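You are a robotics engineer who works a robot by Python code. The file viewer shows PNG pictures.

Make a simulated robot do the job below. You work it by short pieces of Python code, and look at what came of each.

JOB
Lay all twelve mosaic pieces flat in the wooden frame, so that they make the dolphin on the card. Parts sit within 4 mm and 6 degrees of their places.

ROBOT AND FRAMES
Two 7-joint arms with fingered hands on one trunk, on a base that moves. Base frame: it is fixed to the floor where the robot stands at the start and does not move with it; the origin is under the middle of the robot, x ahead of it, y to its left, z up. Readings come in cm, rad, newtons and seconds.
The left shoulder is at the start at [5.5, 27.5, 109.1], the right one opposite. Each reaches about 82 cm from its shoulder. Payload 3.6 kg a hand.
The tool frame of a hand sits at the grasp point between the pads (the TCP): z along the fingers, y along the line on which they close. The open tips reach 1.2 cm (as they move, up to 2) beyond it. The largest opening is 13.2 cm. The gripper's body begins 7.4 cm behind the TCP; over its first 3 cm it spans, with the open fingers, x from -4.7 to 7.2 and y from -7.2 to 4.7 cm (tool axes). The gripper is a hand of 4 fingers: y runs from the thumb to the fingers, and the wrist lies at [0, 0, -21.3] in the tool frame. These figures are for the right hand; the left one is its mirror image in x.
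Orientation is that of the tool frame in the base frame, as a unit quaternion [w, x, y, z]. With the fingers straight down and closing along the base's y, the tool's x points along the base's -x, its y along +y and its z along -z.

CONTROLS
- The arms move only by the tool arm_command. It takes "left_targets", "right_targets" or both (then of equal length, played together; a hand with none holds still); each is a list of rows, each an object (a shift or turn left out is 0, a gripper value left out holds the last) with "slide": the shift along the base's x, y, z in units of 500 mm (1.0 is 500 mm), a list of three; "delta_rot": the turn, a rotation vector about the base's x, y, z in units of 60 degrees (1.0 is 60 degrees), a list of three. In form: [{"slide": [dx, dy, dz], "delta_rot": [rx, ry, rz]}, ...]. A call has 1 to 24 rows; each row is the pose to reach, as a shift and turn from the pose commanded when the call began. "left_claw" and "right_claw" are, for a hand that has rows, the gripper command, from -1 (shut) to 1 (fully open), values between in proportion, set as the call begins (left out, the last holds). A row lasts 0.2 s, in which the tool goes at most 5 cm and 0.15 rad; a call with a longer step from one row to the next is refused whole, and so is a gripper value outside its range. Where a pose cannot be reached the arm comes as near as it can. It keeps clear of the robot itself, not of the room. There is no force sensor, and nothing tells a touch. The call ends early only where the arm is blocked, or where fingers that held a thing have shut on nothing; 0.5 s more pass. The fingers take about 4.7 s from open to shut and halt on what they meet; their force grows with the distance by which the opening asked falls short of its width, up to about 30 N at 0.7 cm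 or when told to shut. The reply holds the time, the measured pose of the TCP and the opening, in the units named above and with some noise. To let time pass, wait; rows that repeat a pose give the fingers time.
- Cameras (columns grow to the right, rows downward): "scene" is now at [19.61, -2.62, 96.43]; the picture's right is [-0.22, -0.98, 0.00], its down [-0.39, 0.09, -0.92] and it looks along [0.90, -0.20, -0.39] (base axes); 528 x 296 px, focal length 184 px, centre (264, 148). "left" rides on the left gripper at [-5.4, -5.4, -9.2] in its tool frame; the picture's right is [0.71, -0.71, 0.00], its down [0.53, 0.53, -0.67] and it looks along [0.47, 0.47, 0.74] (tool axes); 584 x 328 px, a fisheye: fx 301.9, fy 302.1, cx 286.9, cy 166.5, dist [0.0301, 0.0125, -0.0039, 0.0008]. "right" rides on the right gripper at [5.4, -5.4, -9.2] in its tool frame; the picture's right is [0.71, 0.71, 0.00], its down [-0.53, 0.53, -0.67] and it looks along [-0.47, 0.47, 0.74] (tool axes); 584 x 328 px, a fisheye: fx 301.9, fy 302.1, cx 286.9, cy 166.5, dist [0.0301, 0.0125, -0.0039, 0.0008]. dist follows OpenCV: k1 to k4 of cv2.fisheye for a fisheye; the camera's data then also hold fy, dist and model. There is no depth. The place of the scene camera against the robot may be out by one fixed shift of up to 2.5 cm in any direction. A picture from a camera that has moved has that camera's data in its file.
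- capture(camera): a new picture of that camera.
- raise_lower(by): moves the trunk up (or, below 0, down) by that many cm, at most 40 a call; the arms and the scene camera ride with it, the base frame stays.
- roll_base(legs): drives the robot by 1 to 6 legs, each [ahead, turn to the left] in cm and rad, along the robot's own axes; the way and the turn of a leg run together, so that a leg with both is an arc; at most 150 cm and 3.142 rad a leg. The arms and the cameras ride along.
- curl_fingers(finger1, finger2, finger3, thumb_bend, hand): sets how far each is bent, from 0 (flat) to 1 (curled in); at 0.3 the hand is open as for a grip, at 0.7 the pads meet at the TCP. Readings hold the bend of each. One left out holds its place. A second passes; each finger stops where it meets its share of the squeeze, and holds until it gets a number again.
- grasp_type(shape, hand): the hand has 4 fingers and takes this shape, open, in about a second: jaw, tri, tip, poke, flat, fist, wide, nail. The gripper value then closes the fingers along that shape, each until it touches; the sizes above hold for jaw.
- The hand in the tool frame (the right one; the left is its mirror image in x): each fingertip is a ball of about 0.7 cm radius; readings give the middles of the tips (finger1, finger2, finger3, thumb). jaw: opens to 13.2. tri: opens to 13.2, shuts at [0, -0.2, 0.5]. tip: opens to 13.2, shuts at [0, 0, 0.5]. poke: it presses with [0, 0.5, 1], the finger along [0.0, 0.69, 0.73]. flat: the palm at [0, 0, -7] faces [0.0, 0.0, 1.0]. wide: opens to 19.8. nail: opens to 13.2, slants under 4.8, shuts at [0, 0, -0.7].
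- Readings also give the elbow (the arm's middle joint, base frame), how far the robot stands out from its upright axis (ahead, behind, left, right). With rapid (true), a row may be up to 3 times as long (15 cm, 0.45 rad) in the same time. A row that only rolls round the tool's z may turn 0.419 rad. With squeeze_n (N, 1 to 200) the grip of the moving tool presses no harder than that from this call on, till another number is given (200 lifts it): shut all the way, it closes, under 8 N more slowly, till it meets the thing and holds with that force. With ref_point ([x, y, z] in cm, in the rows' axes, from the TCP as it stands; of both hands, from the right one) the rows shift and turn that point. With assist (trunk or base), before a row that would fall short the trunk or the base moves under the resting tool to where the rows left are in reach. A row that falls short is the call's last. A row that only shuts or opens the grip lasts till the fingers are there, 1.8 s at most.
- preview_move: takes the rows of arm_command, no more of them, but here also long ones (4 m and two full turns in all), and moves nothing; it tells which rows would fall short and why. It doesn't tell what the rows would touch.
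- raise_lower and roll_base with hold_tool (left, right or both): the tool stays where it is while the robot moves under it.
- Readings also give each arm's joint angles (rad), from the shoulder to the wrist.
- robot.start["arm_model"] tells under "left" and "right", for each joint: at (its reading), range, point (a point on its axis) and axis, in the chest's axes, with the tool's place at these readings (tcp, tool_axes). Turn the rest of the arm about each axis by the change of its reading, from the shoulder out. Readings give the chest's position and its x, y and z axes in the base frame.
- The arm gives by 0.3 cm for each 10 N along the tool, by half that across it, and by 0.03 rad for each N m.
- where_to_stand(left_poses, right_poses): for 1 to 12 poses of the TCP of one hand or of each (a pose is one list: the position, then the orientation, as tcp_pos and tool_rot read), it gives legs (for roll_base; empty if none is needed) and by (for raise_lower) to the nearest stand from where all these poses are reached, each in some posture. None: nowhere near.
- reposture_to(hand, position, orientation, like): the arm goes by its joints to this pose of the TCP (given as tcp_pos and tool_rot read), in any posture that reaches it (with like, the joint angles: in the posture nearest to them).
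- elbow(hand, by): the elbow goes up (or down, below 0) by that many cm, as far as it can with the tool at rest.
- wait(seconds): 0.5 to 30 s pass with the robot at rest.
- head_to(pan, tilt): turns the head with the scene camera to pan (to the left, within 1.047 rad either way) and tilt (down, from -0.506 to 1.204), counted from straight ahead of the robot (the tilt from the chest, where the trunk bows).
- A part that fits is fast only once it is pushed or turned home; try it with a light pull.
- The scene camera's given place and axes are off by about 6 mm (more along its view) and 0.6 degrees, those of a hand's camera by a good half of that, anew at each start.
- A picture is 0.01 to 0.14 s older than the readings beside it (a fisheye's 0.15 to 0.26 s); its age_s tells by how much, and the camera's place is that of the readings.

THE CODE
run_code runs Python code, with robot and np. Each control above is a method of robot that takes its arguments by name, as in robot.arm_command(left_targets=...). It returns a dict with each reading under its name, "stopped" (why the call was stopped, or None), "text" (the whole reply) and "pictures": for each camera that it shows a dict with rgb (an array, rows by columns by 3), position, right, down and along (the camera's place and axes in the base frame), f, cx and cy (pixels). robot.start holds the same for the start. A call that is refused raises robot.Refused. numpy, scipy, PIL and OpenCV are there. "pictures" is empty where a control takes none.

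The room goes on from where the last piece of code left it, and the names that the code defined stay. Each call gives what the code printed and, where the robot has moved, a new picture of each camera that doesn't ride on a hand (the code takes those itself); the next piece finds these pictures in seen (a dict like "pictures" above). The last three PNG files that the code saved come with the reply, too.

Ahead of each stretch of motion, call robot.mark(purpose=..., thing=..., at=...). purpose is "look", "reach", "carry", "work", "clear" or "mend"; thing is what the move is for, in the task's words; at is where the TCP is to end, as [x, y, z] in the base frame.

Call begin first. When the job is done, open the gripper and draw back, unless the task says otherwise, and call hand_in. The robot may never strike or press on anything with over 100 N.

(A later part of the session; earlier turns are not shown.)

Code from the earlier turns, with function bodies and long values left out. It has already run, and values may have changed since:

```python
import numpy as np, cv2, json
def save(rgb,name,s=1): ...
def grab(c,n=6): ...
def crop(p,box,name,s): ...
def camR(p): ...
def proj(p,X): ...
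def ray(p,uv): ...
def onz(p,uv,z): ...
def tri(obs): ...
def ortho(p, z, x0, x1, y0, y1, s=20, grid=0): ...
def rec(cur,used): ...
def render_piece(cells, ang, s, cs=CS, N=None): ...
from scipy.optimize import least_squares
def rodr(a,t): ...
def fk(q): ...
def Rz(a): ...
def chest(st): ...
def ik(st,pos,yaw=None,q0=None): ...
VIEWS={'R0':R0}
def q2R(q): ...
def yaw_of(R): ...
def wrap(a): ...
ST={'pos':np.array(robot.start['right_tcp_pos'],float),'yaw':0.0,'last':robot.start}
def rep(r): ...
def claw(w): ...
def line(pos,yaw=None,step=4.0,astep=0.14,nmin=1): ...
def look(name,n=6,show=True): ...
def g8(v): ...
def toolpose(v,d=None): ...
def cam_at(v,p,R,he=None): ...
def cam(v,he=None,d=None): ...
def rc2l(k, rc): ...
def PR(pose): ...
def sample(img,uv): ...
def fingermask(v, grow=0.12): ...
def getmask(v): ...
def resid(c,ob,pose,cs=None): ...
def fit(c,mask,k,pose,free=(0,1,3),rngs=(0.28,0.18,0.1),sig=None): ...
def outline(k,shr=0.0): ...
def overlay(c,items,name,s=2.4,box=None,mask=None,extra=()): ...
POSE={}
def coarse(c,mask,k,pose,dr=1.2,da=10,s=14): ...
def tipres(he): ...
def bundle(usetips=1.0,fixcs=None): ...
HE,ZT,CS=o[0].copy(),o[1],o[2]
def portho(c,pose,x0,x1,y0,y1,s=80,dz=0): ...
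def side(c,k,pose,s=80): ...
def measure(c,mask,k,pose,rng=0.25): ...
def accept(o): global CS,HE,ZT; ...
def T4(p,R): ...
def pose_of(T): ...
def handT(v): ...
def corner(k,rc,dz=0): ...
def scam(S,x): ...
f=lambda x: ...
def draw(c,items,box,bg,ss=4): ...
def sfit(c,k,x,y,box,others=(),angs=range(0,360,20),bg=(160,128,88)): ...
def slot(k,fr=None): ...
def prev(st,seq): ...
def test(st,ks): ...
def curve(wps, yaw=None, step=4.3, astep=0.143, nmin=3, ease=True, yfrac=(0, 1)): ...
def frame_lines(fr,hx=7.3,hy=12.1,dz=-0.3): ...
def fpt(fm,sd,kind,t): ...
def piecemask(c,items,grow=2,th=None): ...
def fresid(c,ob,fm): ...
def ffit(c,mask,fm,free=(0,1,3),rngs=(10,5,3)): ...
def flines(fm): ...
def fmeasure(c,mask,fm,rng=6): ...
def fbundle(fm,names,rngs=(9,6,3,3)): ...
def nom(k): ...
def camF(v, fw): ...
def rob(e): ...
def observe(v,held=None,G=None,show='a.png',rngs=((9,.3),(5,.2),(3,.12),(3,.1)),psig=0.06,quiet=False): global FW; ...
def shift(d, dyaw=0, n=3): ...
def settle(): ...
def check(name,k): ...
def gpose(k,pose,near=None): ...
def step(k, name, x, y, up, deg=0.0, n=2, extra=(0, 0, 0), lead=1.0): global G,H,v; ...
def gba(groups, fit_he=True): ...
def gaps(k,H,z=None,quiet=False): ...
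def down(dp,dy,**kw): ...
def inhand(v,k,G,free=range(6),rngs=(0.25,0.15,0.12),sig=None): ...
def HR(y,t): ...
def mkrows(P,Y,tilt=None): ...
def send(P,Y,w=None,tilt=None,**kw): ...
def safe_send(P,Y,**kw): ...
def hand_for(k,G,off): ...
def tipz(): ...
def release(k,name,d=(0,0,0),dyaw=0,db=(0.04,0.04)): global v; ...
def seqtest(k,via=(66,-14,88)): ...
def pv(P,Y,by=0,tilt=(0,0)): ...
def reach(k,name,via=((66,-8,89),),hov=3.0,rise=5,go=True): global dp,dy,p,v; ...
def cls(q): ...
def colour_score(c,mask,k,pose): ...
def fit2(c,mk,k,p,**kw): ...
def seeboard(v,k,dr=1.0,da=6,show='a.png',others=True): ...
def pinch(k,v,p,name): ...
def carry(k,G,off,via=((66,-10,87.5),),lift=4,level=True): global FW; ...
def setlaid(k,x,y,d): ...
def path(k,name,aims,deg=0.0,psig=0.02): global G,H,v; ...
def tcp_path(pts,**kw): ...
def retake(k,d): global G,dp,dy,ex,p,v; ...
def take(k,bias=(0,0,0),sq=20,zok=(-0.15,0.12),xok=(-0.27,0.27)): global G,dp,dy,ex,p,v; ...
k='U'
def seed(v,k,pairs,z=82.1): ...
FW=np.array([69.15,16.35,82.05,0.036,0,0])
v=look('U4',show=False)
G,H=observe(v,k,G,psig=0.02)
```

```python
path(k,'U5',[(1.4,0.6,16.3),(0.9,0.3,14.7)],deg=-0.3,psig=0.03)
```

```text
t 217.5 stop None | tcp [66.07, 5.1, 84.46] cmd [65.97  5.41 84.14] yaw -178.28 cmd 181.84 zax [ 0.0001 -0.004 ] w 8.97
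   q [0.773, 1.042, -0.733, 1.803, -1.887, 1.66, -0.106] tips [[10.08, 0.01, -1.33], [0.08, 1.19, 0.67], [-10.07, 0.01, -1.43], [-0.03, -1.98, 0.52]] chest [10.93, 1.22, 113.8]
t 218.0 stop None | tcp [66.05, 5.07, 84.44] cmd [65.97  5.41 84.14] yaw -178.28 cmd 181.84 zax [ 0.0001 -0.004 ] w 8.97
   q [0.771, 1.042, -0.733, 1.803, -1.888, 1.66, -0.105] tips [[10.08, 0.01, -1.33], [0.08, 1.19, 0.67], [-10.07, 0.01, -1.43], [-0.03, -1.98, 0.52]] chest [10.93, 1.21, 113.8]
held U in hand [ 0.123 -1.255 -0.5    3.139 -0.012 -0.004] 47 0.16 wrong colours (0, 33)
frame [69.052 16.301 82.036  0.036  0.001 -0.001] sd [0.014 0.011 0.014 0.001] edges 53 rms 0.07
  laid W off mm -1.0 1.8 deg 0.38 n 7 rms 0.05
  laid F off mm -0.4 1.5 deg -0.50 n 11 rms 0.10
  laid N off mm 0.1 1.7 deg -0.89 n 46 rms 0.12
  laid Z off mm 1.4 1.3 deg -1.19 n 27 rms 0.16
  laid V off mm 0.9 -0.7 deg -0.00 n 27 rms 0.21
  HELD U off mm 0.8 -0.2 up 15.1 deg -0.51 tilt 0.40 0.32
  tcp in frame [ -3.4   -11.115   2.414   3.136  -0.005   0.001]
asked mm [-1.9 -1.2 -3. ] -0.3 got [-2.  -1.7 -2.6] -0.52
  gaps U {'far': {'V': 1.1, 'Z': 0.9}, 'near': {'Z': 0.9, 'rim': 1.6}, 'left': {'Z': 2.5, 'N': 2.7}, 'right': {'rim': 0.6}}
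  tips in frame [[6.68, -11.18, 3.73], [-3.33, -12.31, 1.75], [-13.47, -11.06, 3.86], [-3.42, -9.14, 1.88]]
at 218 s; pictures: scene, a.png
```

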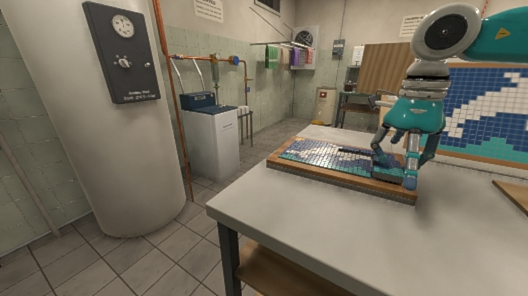

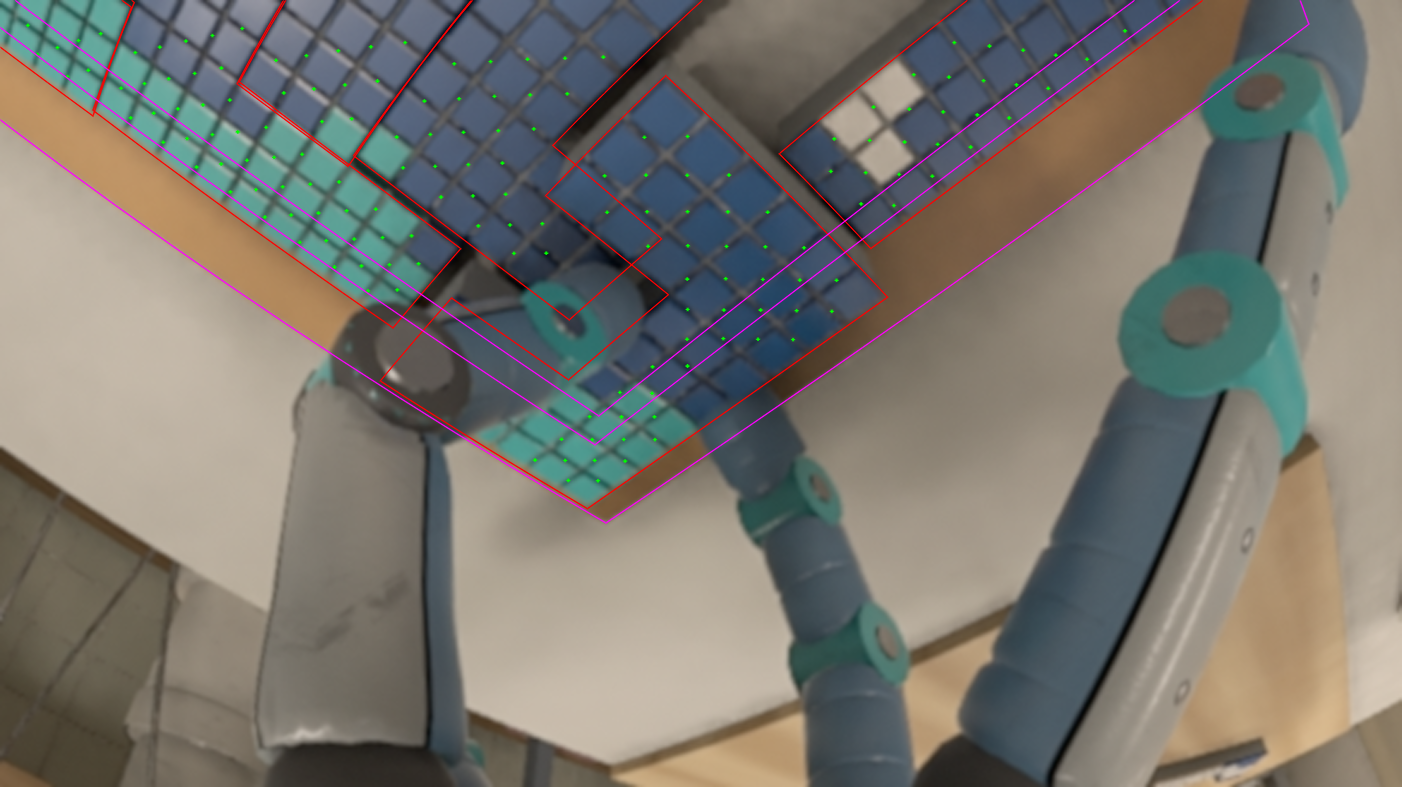

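```python
path(k,'U6',[(0.85,0.0,13.3),(0.85,0.3,11.7),(0.85,0.8,10.2)],deg=-0.4,psig=0.03)
```

```text
t 218.9 stop None | tcp [66.01, 5.04, 83.92] cmd [65.97  5.51 83.65] yaw -178.28 cmd 181.95 zax [ 0.0001 -0.004 ] w 8.97
   q [0.766, 1.035, -0.74, 1.799, -1.897, 1.651, -0.105] tips [[10.08, 0.01, -1.33], [0.08, 1.19, 0.67], [-10.07, 0.01, -1.43], [-0.03, -1.98, 0.52]] chest [10.93, 1.21, 113.8]
t 219.4 stop None | tcp [66.01, 5.06, 83.94] cmd [65.97  5.51 83.65] yaw -178.28 cmd 181.95 zax [ 0.0001 -0.004 ] w 8.97
   q [0.766, 1.035, -0.74, 1.799, -1.897, 1.651, -0.105] tips [[10.08, 0.01, -1.33], [0.08, 1.19, 0.67], [-10.07, 0.01, -1.43], [-0.03, -1.98, 0.52]] chest [10.93, 1.21, 113.8]
held U in hand [ 0.115 -1.258 -0.495  3.133 -0.014  0.002] 47 0.16 wrong colours (0, 33)
frame [69.097 16.232 82.073  0.036  0.001 -0.001] sd [0.014 0.011 0.011 0.001] edges 58 rms 0.08
  laid W off mm -1.0 1.8 deg 0.42 n 7 rms 0.05
  laid F off mm -0.4 1.4 deg -0.53 n 12 rms 0.07
  laid N off mm 0.1 1.6 deg -0.89 n 44 rms 0.08
  laid Z off mm 1.4 1.2 deg -1.23 n 27 rms 0.14
  laid V off mm 0.9 -0.7 deg -0.04 n 29 rms 0.15
  HELD U off mm 0.1 0.4 up 9.8 deg -0.81 tilt 0.54 -0.03
  tcp in frame [ -3.484 -11.052   1.882   3.136  -0.005   0.001]
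asked mm [ 0.   1.  -4.9] 0.11 got [-0.8  0.7 -5.3] -0.3
  gaps U {'far': {'V': 1.8, 'Z': 1.5}, 'near': {'Z': 0.3, 'rim': 0.8}, 'left': {'Z': 1.9, 'N': 1.8}, 'right': {'rim': 1.1}}
  tips in frame [[6.6, -11.12, 3.2], [-3.41, -12.25, 1.22], [-13.55, -11.0, 3.32], [-3.5, -9.07, 1.35]]
at 219 s; pictures: scene, a.png
```

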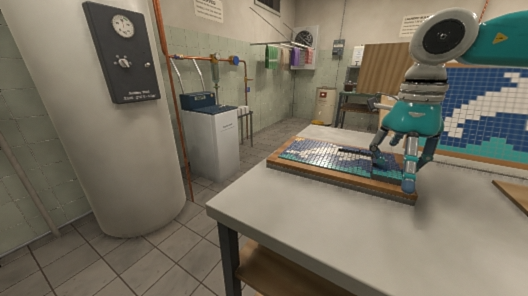

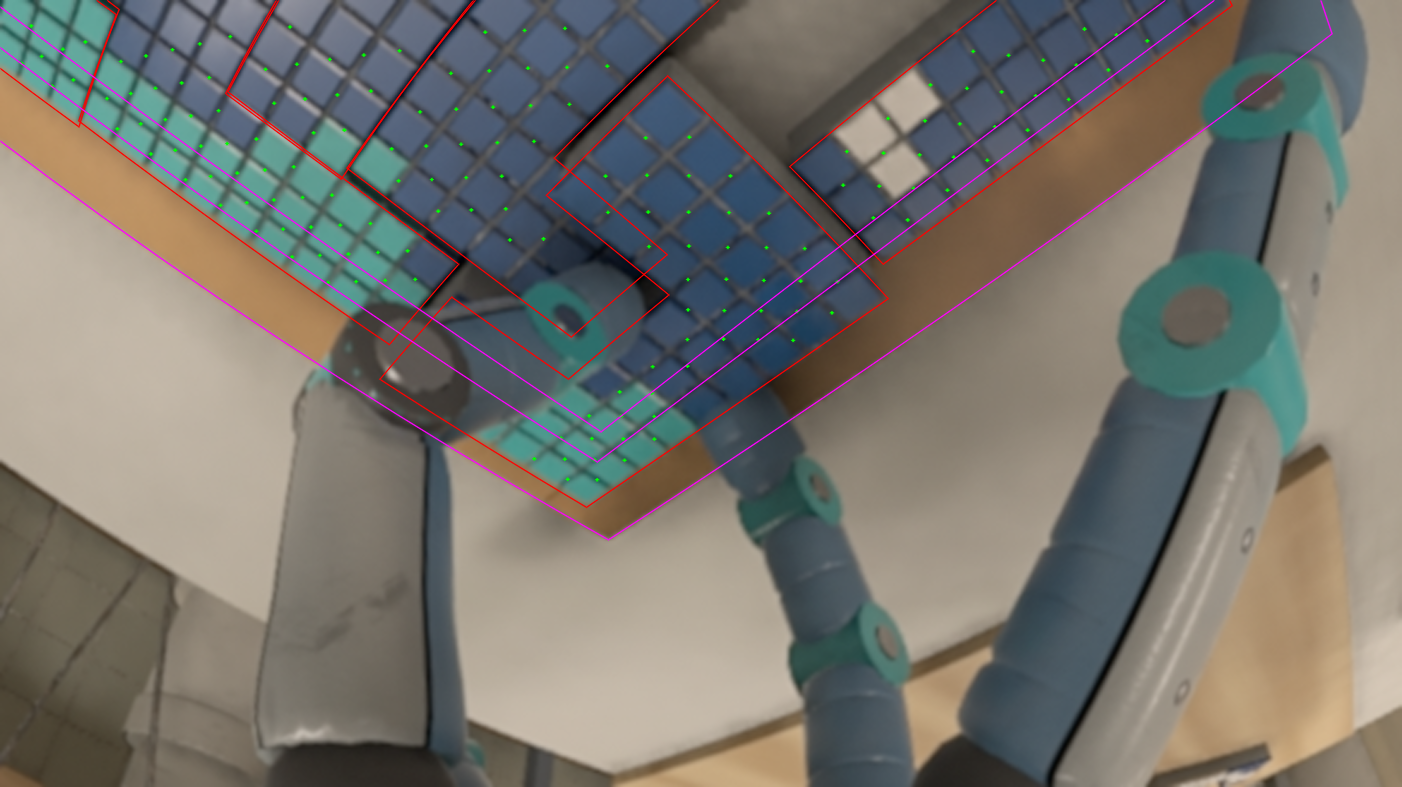

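```python
setlaid('Z',0.3,1.9,-0.9)
path(k,'U7',[(0.1,1.7,10.2),(-0.5,2.7,10.3),(-1.7,2.9,10.3)],deg=-0.2,psig=0.08)
```

```text
t 220.5 stop None | tcp [65.79, 5.31, 84.02] cmd [65.8   5.75 83.7 ] yaw -177.48 cmd 182.57 zax [-0.0019 -0.004 ] w 8.61
   q [0.773, 1.03, -0.744, 1.798, -1.897, 1.655, -0.113] tips [[9.79, -0.03, -1.04], [0.05, 1.34, 0.57], [-10.07, 0.01, -1.43], [-0.01, -1.93, 0.61]] chest [10.94, 1.22, 113.8]
t 221.0 stop None | tcp [65.79, 5.29, 84.0] cmd [65.8   5.75 83.7 ] yaw -177.48 cmd 182.57 zax [-0.0019 -0.004 ] w 8.41
   q [0.773, 1.03, -0.744, 1.798, -1.897, 1.655, -0.113] tips [[9.62, 0.03, -1.01], [0.01, 1.26, 0.69], [-10.07, 0.01, -1.43], [-0.09, -2.01, 0.58]] chest [10.93, 1.21, 113.8]
held U in hand [ 0.111 -1.195 -0.494  3.124  0.008  0.059] 47 0.17 wrong colours (0, 34)
frame [69.003 16.256 82.11   0.037  0.001 -0.002] sd [0.018 0.01  0.012 0.001] edges 57 rms 0.09
  laid W off mm -0.9 1.6 deg 0.36 n 7 rms 0.07
  laid F off mm -0.4 1.3 deg -0.44 n 11 rms 0.12
  laid N off mm 0.1 1.4 deg -0.88 n 43 rms 0.10
  laid Z off mm 0.7 0.9 deg -1.69 n 25 rms 0.12
  laid V off mm 0.7 -0.8 deg 0.04 n 31 rms 0.12
  HELD U off mm -1.3 1.9 up 10.1 deg -0.62 tilt -0.70 -3.14
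  tcp in frame [ -3.614 -10.838   1.908  -3.135  -0.005   0.004]
asked mm [-1.8  2.5  0.5] 0.61 got [-1.4  1.5  0.3] 0.19
  gaps U {'far': {'V': 2.4, 'Z': 1.2}, 'near': {'Z': 0.3, 'rim': 0.2}, 'left': {'Z': 0.2, 'N': 0.5}, 'right': {'rim': 2.4}}
  tips in frame [[6.01, -10.8, 2.88], [-3.6, -12.1, 1.22], [-13.68, -10.91, 3.38], [-3.72, -8.83, 1.32]]
at 221 s; pictures: scene, a.png
```

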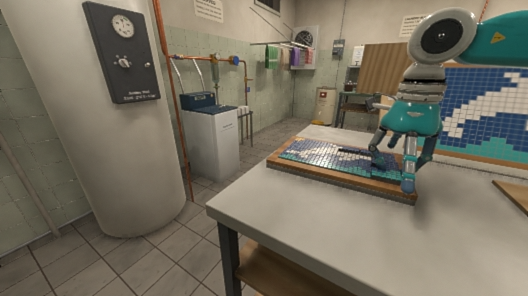

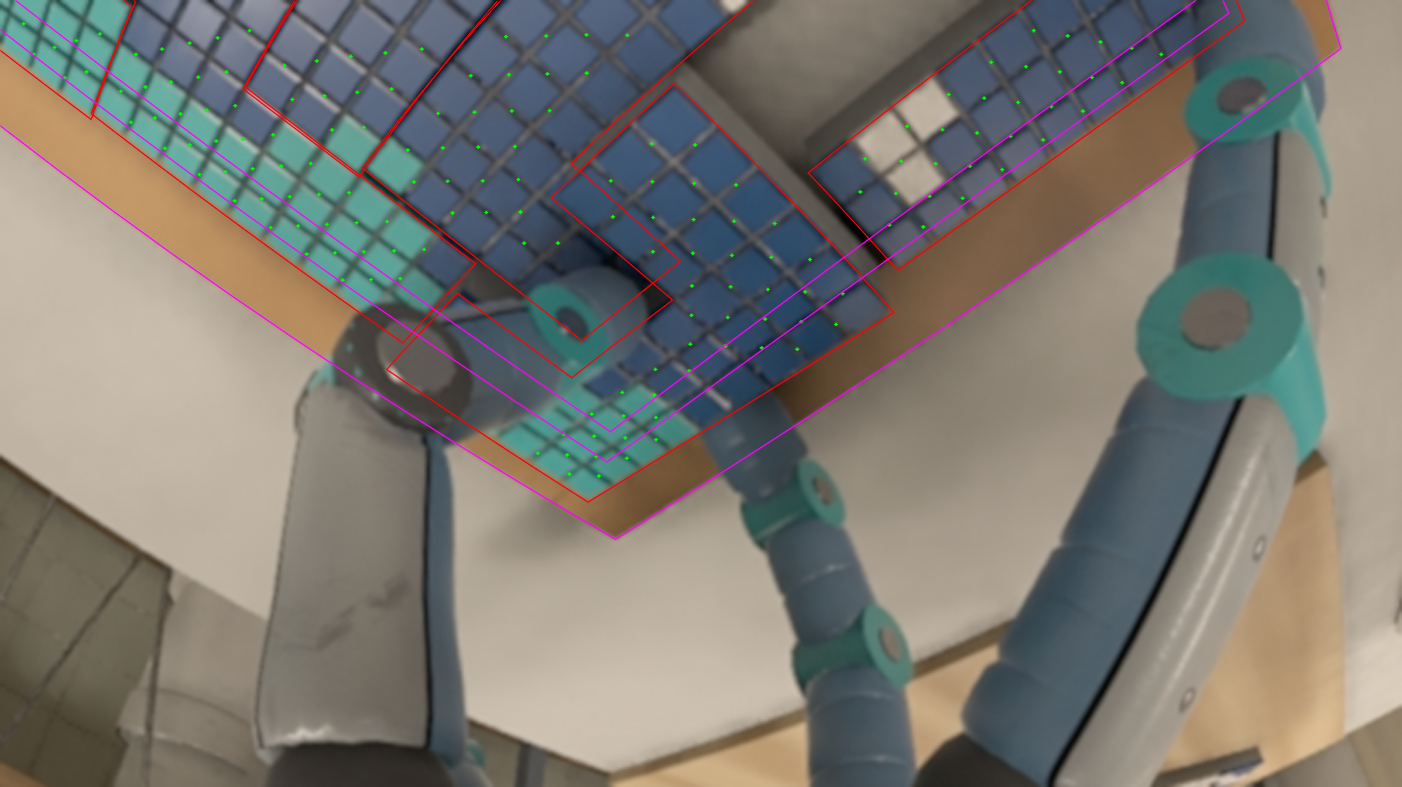

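```python
release(k,'U8',d=(1.0,-1.0,-1.0),dyaw=0,db=(0.03,0.025))
```

```text
t 222.0 stop None | tcp [65.93, 5.24, 83.92] cmd [65.91  5.65 83.6 ] yaw -177.48 cmd 182.57 zax [-0.0019 -0.004 ] w 8.41
   q [0.771, 1.031, -0.744, 1.796, -1.897, 1.653, -0.115] tips [[9.62, 0.03, -1.01], [0.05, 1.29, 0.62], [-10.07, 0.01, -1.43], [-0.09, -2.01, 0.58]] chest [10.93, 1.21, 113.8]
t 223.0 stop None | tcp [65.91, 5.26, 83.92] cmd [65.91  5.65 83.6 ] yaw -177.36 cmd 182.57 zax [-0.0019 -0.004 ] w 8.52
   q [0.771, 1.031, -0.744, 1.796, -1.897, 1.653, -0.115] tips [[9.62, 0.03, -1.01], [0.05, 1.91, 0.5], [-10.07, 0.01, -1.43], [-0.03, -2.5, 0.61]] chest [10.92, 1.21, 113.8]
frame [69.105 16.272 82.088  0.038  0.001 -0.   ] sd [0.017 0.009 0.012 0.001] edges 56 rms 0.08
  laid W off mm -1.1 1.3 deg 0.40 n 7 rms 0.04
  laid F off mm -0.6 1.2 deg -0.38 n 11 rms 0.05
  laid N off mm -0.0 1.3 deg -0.86 n 40 rms 0.12
  laid Z off mm 0.5 0.9 deg -1.64 n 31 rms 0.13
  laid V off mm 0.5 -0.8 deg 0.01 n 31 rms 0.08
  laid U off mm -0.2 1.3 deg -0.09 n 55 rms 0.19
  tcp in frame [ -3.606 -10.882   1.848  -3.133  -0.005   0.002]
  free fit U off mm -0.3 1.3 up -0.0 deg -0.21 tilt 0.50 0.43 55 0.14
  gaps U {'far': {'V': 1.7, 'Z': 0.8}, 'near': {'Z': 0.6, 'rim': 0.8}, 'left': {'Z': 0.3, 'N': 0.9}, 'right': {'rim': 2.2}}
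at 223 s; pictures: scene, a.png
```

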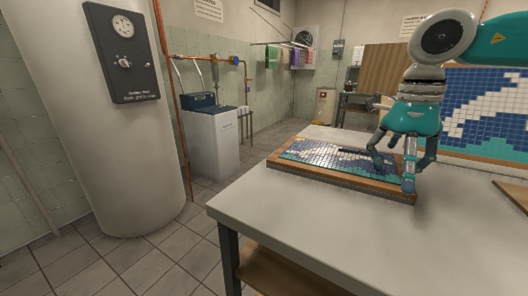

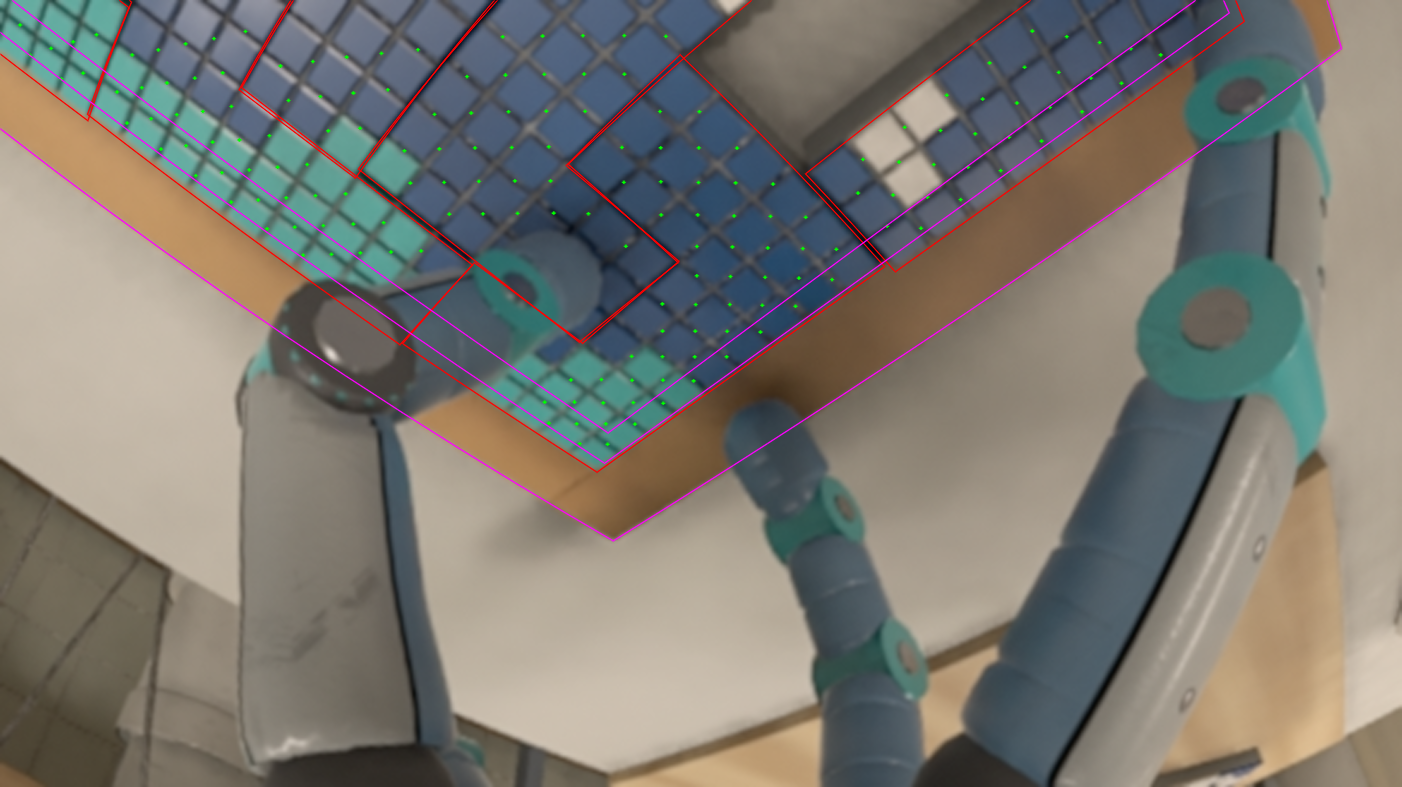

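```python
gaps('L',nom('L'))
pts=[(-3.0,-10.4,2.4),(0.0,-8.0,2.7),(2.8,-5.7,2.5),(3.62,-5.12,2.0),(3.66,-5.1,1.3),(3.62,-5.1,0.85),(3.3,-5.1,0.8),(3.08,-5.1,0.8),(2.95,-5.1,0.8)]
robot.mark(purpose='work',thing='mosaic piece Z',at=[float(a) for a in ST['pos']+Rz(FW[3])@(np.array(pts[-1])-v['tcpF'][:3])])
tcp_path(pts); settle(); setlaid('Z',-0.4,1.2,-0.5)
v=look('Z7',show=False); observe(v,psig=0.06); tipz(); gaps('L',nom('L'))
```

```text
gaps L {'far': {'Y': 1.5, 'V': 1.5}, 'near': {'F': 1.5, 'Z': -0.5, 'U': 1.2}, 'left': {'Y': 3.1, 'Z': 0.8}, 'right': {'V': 1.8}}
t 225.1 stop None | tcp [72.32, 11.39, 82.59] cmd [72.24 11.68 82.55] yaw -177.48 cmd 182.57 zax [ 0.0001 -0.004 ] w 8.52
   q [0.955, 0.843, -0.822, 1.347, -1.939, 1.609, -0.326] tips [[9.62, 0.03, -1.01], [0.05, 1.91, 0.5], [-10.07, 0.01, -1.43], [0.06, -2.49, 0.44]] chest [10.94, 1.22, 113.8]
t 225.6 stop None | tcp [72.32, 11.38, 82.59] cmd [72.24 11.68 82.55] yaw -177.48 cmd 182.57 zax [-0.0019 -0.004 ] w 8.51
   q [0.955, 0.843, -0.822, 1.346, -1.939, 1.609, -0.326] tips [[9.62, 0.03, -1.01], [0.05, 1.91, 0.5], [-10.07, 0.01, -1.43], [0.06, -2.49, 0.44]] chest [10.94, 1.22, 113.8]
frame [69.162 16.324 81.922  0.038  0.001  0.002] sd [0.007 0.014 0.005 0.001] edges 71 rms 0.16
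  laid T off mm -0.8 0.6 deg -0.09 n 4 rms 0.18
  laid W off mm -1.4 1.3 deg 0.16 n 61 rms 0.10
  laid X off mm 1.2 1.6 deg 0.10 n 59 rms 0.12
  laid Y off mm 0.2 1.4 deg -0.10 n 45 rms 0.09
  laid F off mm -0.9 1.0 deg -0.48 n 12 rms 0.08
  laid N off mm -0.2 1.1 deg -0.70 n 12 rms 0.17
  laid Z off mm -1.2 0.4 deg -0.23 n 64 rms 0.13
  laid V off mm 0.1 -1.4 deg 0.02 n 52 rms 0.14
  laid U off mm -0.8 1.2 deg -0.55 n 67 rms 0.21
  tcp in frame [ 2.969 -5.059  0.678 -3.135 -0.005  0.   ]
  tips in frame [[12.59, -5.02, 1.69], [3.03, -6.97, 0.19], [-7.1, -5.13, 2.11], [3.01, -2.57, 0.23]]
  gaps L {'far': {'Y': 1.1, 'V': 1.1}, 'near': {'F': 1.8, 'Z': 2.1, 'U': 1.5}, 'left': {'Y': 2.4, 'Z': 1.3}, 'right': {'V': 2.4}}
at 226 s; pictures: scene, a.png
```

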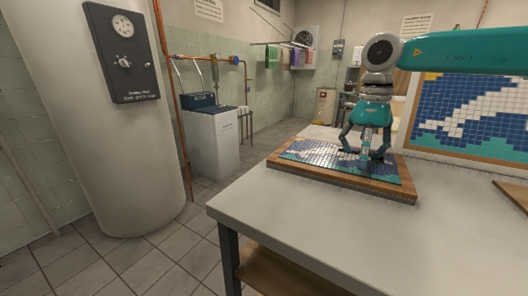

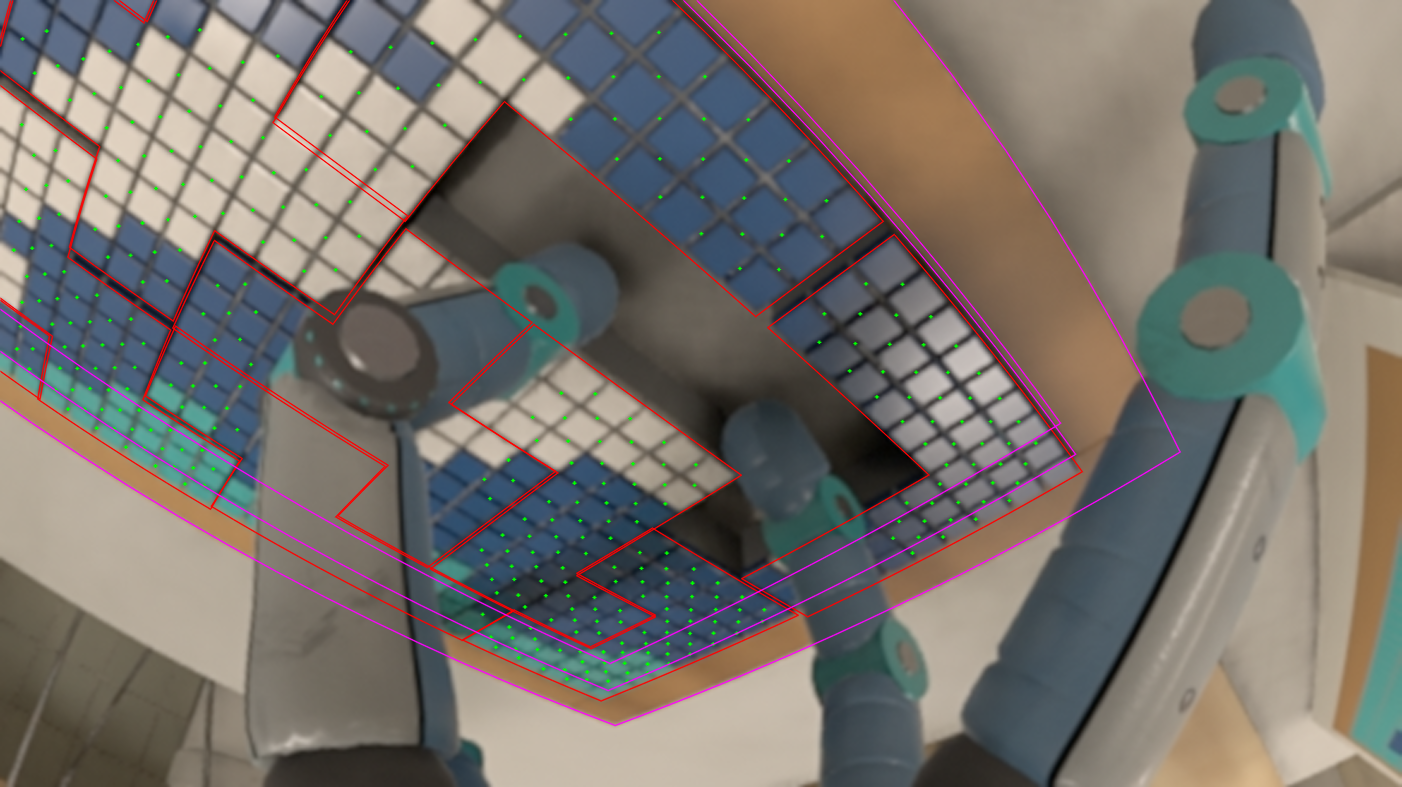

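```python
k='L'; save(robot.start['pictures']['scene']['rgb'],'c.png',2.4)
vv=VIEWS['Z1']; seed(vv,'L',[((1.02,5.02),(139,229)),((1.98,5.02),(213,206))],z=82.08)
pp,ob,sd=fit(cam(vv),getmask(vv),'L',POSE['L'],free=(0,1,3),rngs=(0.25,0.15,0.1)); print(np.round(pp,3),len(ob),sd); overlay(cam(vv),[('L',pp,ob)],'a.png',2.4)
POSE['L']=pp; print(gpose('L',pp))
p0=ST['pos']
for via in [((65,5,87.5),(65,-38,87.3)),((66,5,87.5),(67,-38,87.3)),((67,5,87.5),(68.5,-38,87.3))]:
    reach('L','L1',via=(p0+[0.3,0,0.7],p0+[0.3,0,4])+via,hov=2.4,rise=0,go=False)
```

```text
[ 67.074 -47.31   82.066   0.989] [-0.5  0.3  0.4 -0.2 -0.1]
[ 66.998 -47.387  82.066   0.966   0.      0.   ] 26 0.08972946345178691
(array([ 67.27145213, -46.99180625,  82.53614779]), np.float64(2.536492268238775))
17 there and back: every row is in reach
17 there and back: every row is in reach
16 there and back: every row is in reach
at 226 s; pictures: scene, c.png, a.png
```

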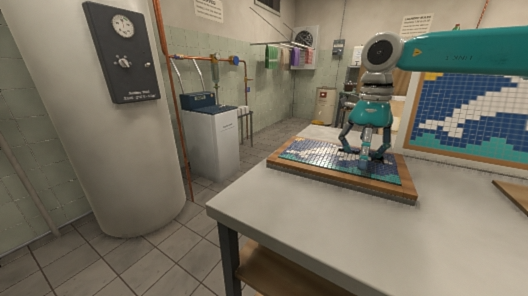

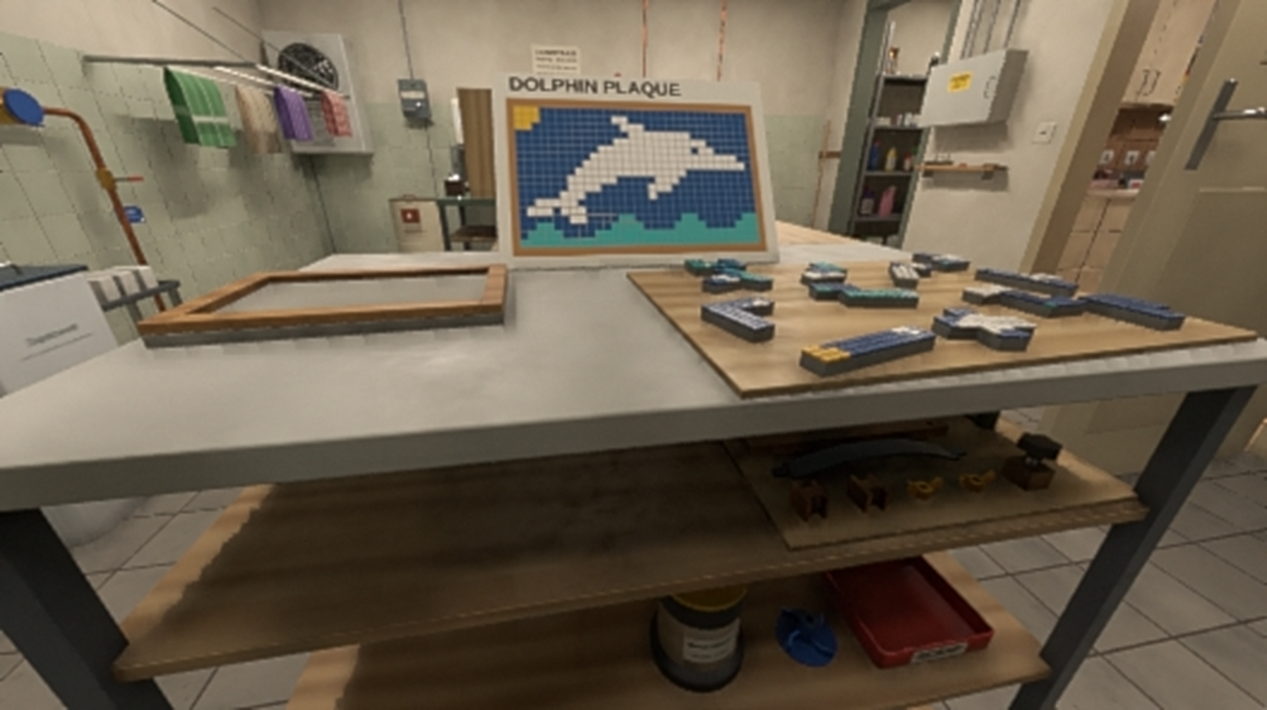

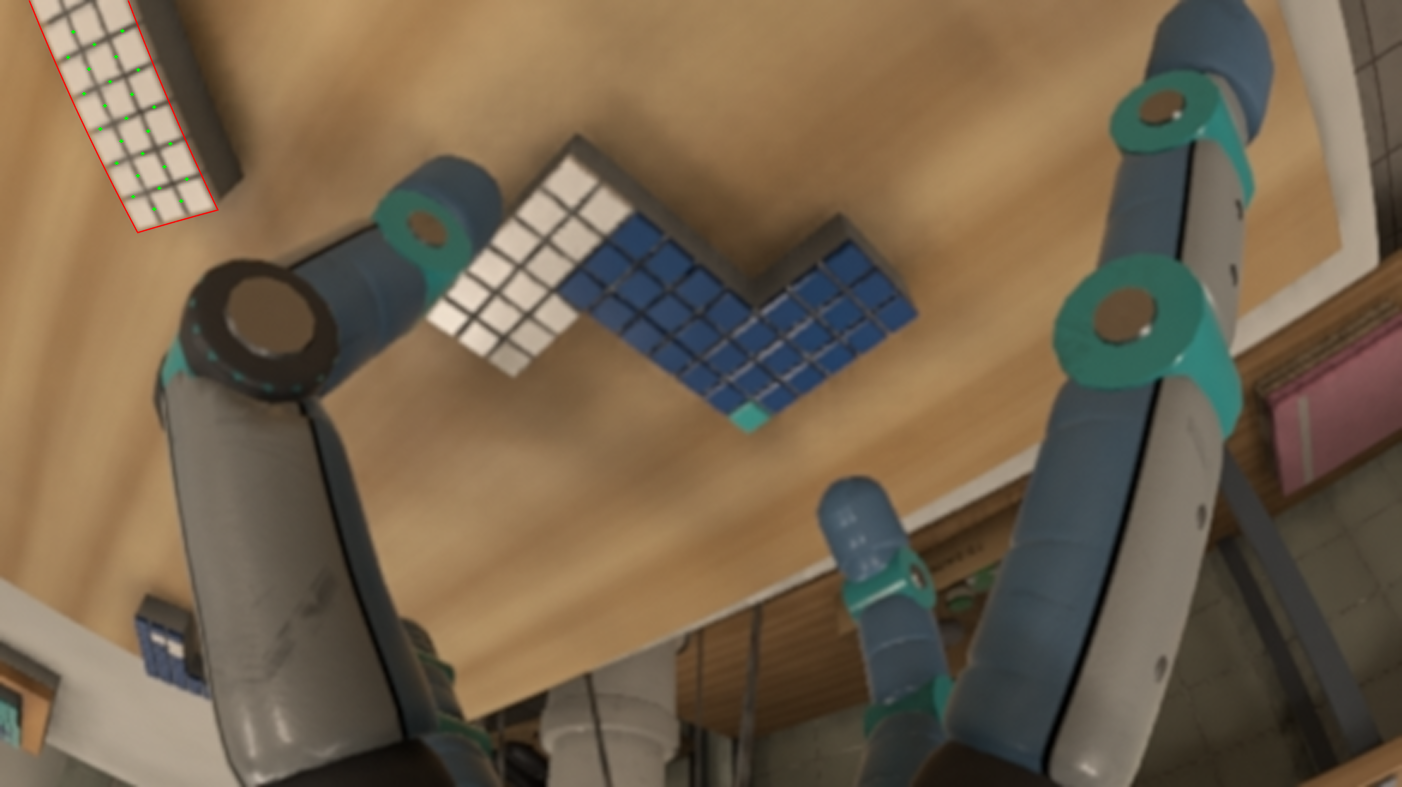

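```python
reach('L','L1',via=(p0+[0.3,0,0.7],p0+[0.3,0,4],(66,5,87.5),(67,-38,87.3)),hov=2.4,rise=0,go=True)
```

```text
17 there and back: every row is in reach
t 229.4 stop None | tcp [67.53, -47.6, 85.07] cmd [ 67.27 -46.99  84.94] yaw 145.34 cmd 145.33 zax [-0.0051  0.0037] w 3.25
   q [0.215, 2.128, -1.449, 1.545, -0.459, 0.66, -1.314] tips [[9.55, 0.0, -0.95], [0.03, 2.32, 0.59], [-9.72, 0.03, -1.07], [0.07, -2.35, 0.54]] chest [10.94, 1.16, 113.71]
t 229.9 stop None | tcp [67.52, -47.56, 85.09] cmd [ 67.27 -46.99  84.94] yaw 145.34 cmd 145.33 zax [-0.0051  0.0037] w 3.25
   q [0.215, 2.129, -1.449, 1.546, -0.463, 0.658, -1.312] tips [[9.55, 0.0, -0.95], [0.03, 2.32, 0.59], [-9.72, 0.03, -1.07], [0.07, -2.35, 0.54]] chest [10.93, 1.16, 113.71]
board L was [ 67.   -47.39  82.07   0.97] now [ 67.048 -47.574  82.053   0.962] 55 0.12 wrong colours (0, 38)
  to go [-0.2   0.38 -2.57] -0.23
at 230 s; pictures: scene, a.png
```

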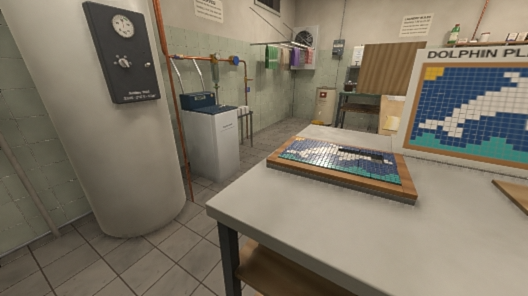

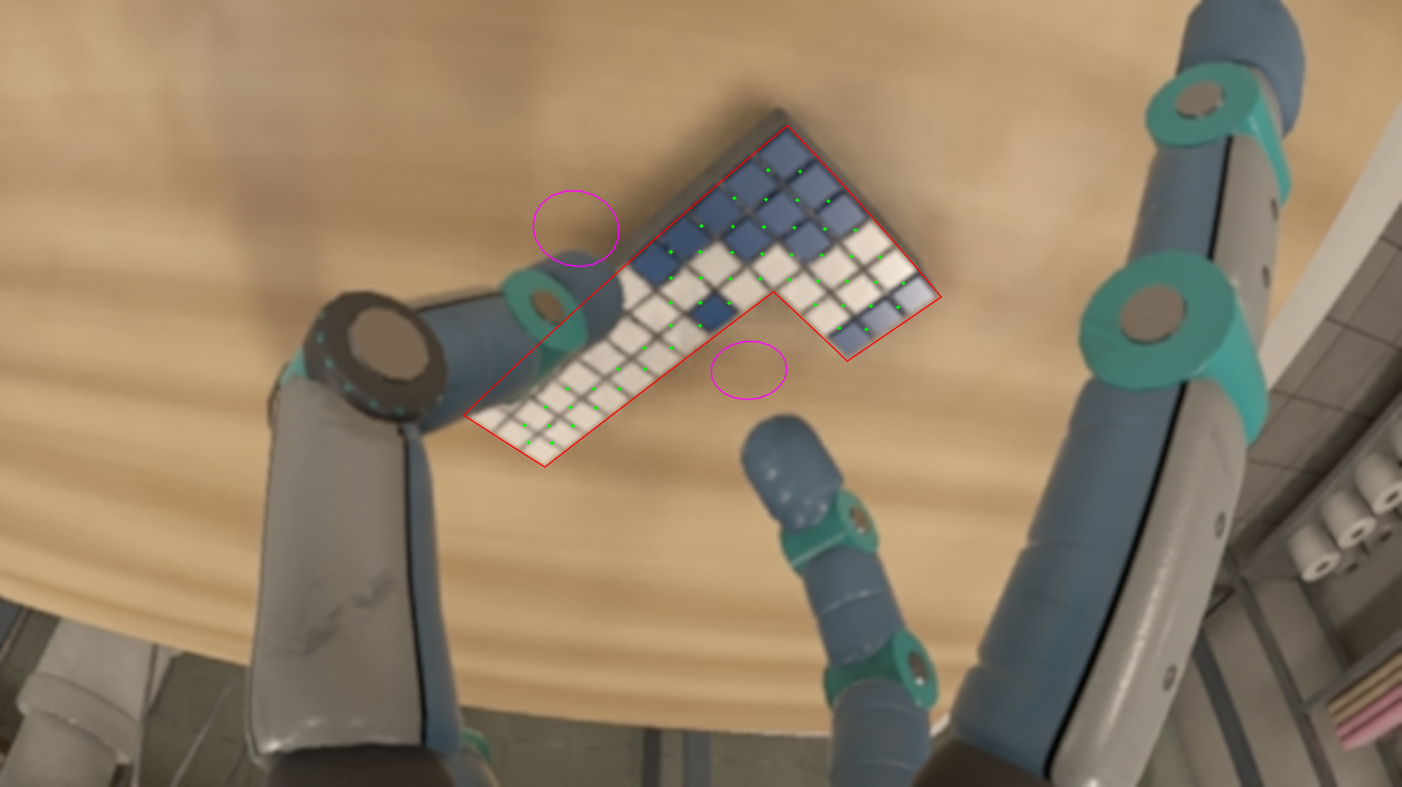

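```python
take('L',(0,0,0.02),xok=(-0.2,0.2))
```

```text
t 231.2 stop None | tcp [67.0, -47.11, 82.73] cmd [ 67.07 -46.61  82.39] yaw 144.98 cmd 145.10 zax [-0.0057  0.0018] w 3.25
   q [0.197, 2.082, -1.445, 1.555, -0.482, 0.604, -1.281] tips [[9.55, 0.0, -0.95], [0.03, 2.32, 0.59], [-9.72, 0.03, -1.07], [0.07, -2.35, 0.54]] chest [10.93, 1.16, 113.71]
t 231.7 stop None | tcp [67.01, -47.11, 82.73] cmd [ 67.07 -46.61  82.39] yaw 145.09 cmd 145.10 zax [-0.0057  0.0018] w 3.25
   q [0.197, 2.082, -1.445, 1.555, -0.483, 0.604, -1.279] tips [[9.55, 0.0, -0.95], [0.03, 2.32, 0.59], [-9.72, 0.03, -1.07], [0.07, -2.35, 0.54]] chest [10.93, 1.16, 113.71]
board L was [ 67.05 -47.57  82.05   0.96] now [ 66.941 -47.615  82.05    0.965] 72 0.12 wrong colours (0, 45)
  to go [ 0.2  -0.11 -0.21] 0.22
  left over, hand axes [-0.23 -0.03 -0.21]
NOT PINCHED
at 232 s; pictures: scene, a.png
```

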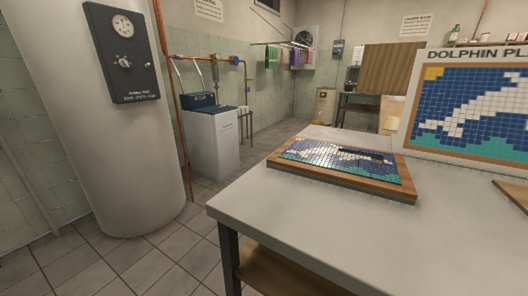

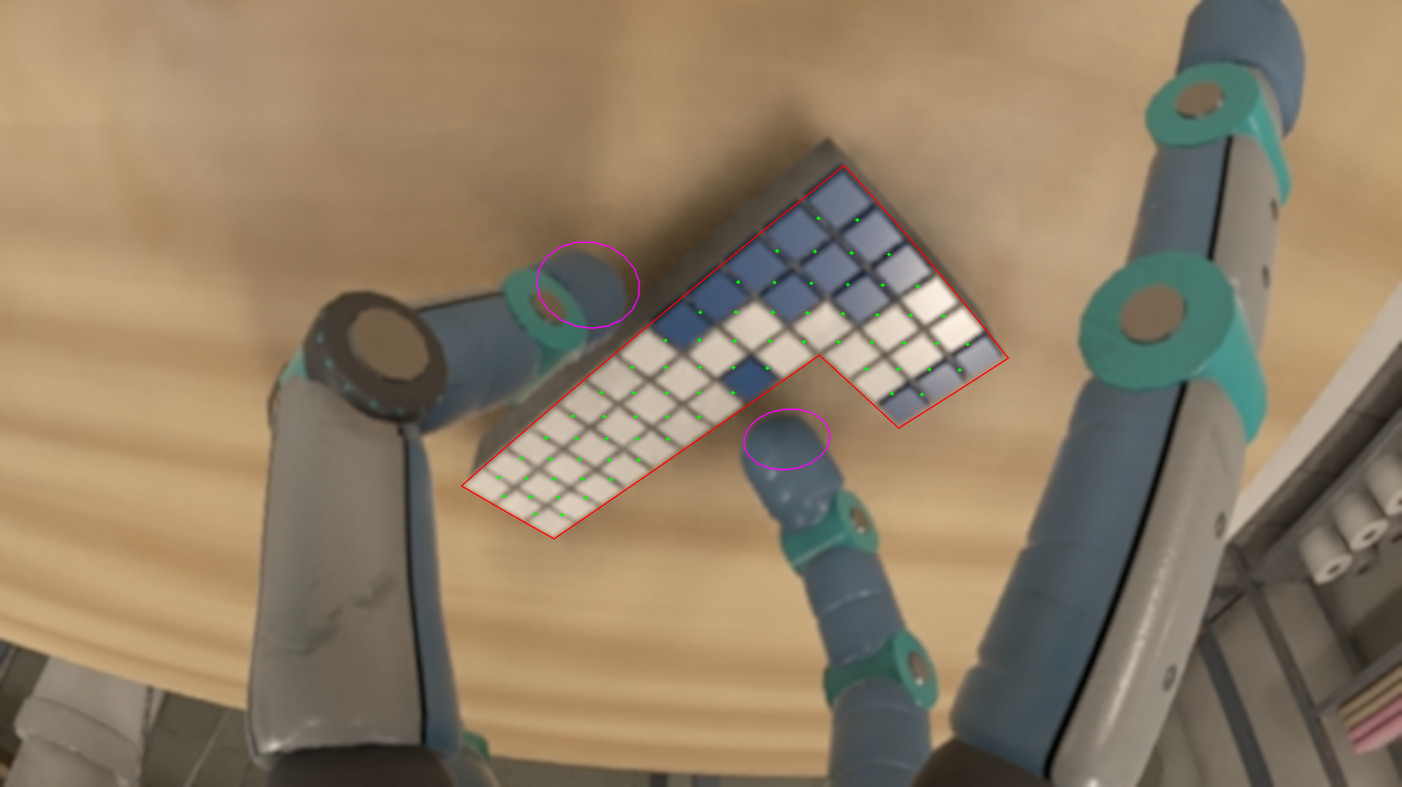

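```python
retake('L',np.array([0.13,-0.06,-0.15]))
```

```text
t 232.4 stop None | tcp [67.19, -47.13, 82.61] cmd [ 67.2  -46.67  82.24] yaw 145.09 cmd 145.10 zax [-0.0057  0.0018] w 3.25
   q [0.197, 2.075, -1.443, 1.548, -0.483, 0.606, -1.279] tips [[9.55, 0.0, -0.95], [0.03, 2.32, 0.59], [-9.72, 0.03, -1.07], [0.07, -2.35, 0.54]] chest [10.93, 1.16, 113.71]
t 232.9 stop None | tcp [67.18, -47.11, 82.6] cmd [ 67.2  -46.67  82.24] yaw 145.09 cmd 145.10 zax [-0.0057  0.0018] w 3.25
   q [0.197, 2.075, -1.443, 1.548, -0.483, 0.606, -1.279] tips [[9.55, 0.0, -0.95], [0.03, 2.32, 0.59], [-9.72, 0.03, -1.07], [0.07, -2.35, 0.54]] chest [10.93, 1.16, 113.71]
board L was [ 66.94 -47.61  82.05   0.97] now [ 66.997 -47.576  82.084   0.966] 72 0.11 wrong colours (0, 45)
  to go [ 0.09 -0.07 -0.05] 0.24
  left over, hand axes [-0.12  0.01 -0.05]
t 234.2 stop None | tcp [67.22, -47.1, 82.59] cmd [ 67.2  -46.67  82.24] yaw 145.09 cmd 145.10 zax [-0.0057  0.0018] w 8.51
   q [0.197, 2.075, -1.442, 1.546, -0.485, 0.606, -1.278] tips [[9.71, -0.02, -1.12], [-0.01, 1.23, 0.71], [-9.91, -0.04, -1.16], [0.0, -1.96, 0.6]] chest [10.93, 1.16, 113.71]
t 234.7 stop None | tcp [67.22, -47.08, 82.57] cmd [ 67.2  -46.67  82.24] yaw 145.09 cmd 145.10 zax [-0.0057  0.0018] w 8.56
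   q [0.197, 2.073, -1.442, 1.546, -0.487, 0.606, -1.276] tips [[9.71, -0.02, -1.12], [-0.01, 1.3, 0.79], [-9.91, -0.04, -1.16], [0.01, -1.89, 0.5]] chest [10.94, 1.16, 113.71]
tip gap minus width 0.89 [0.04, 0.66, 0.0, 0.62]
held L in hand [-0.116  0.24  -0.482 -1.571 -0.004  0.005] 58 0.11 wrong colours (0, 41)
at 235 s; pictures: scene, a.png, b.png
```

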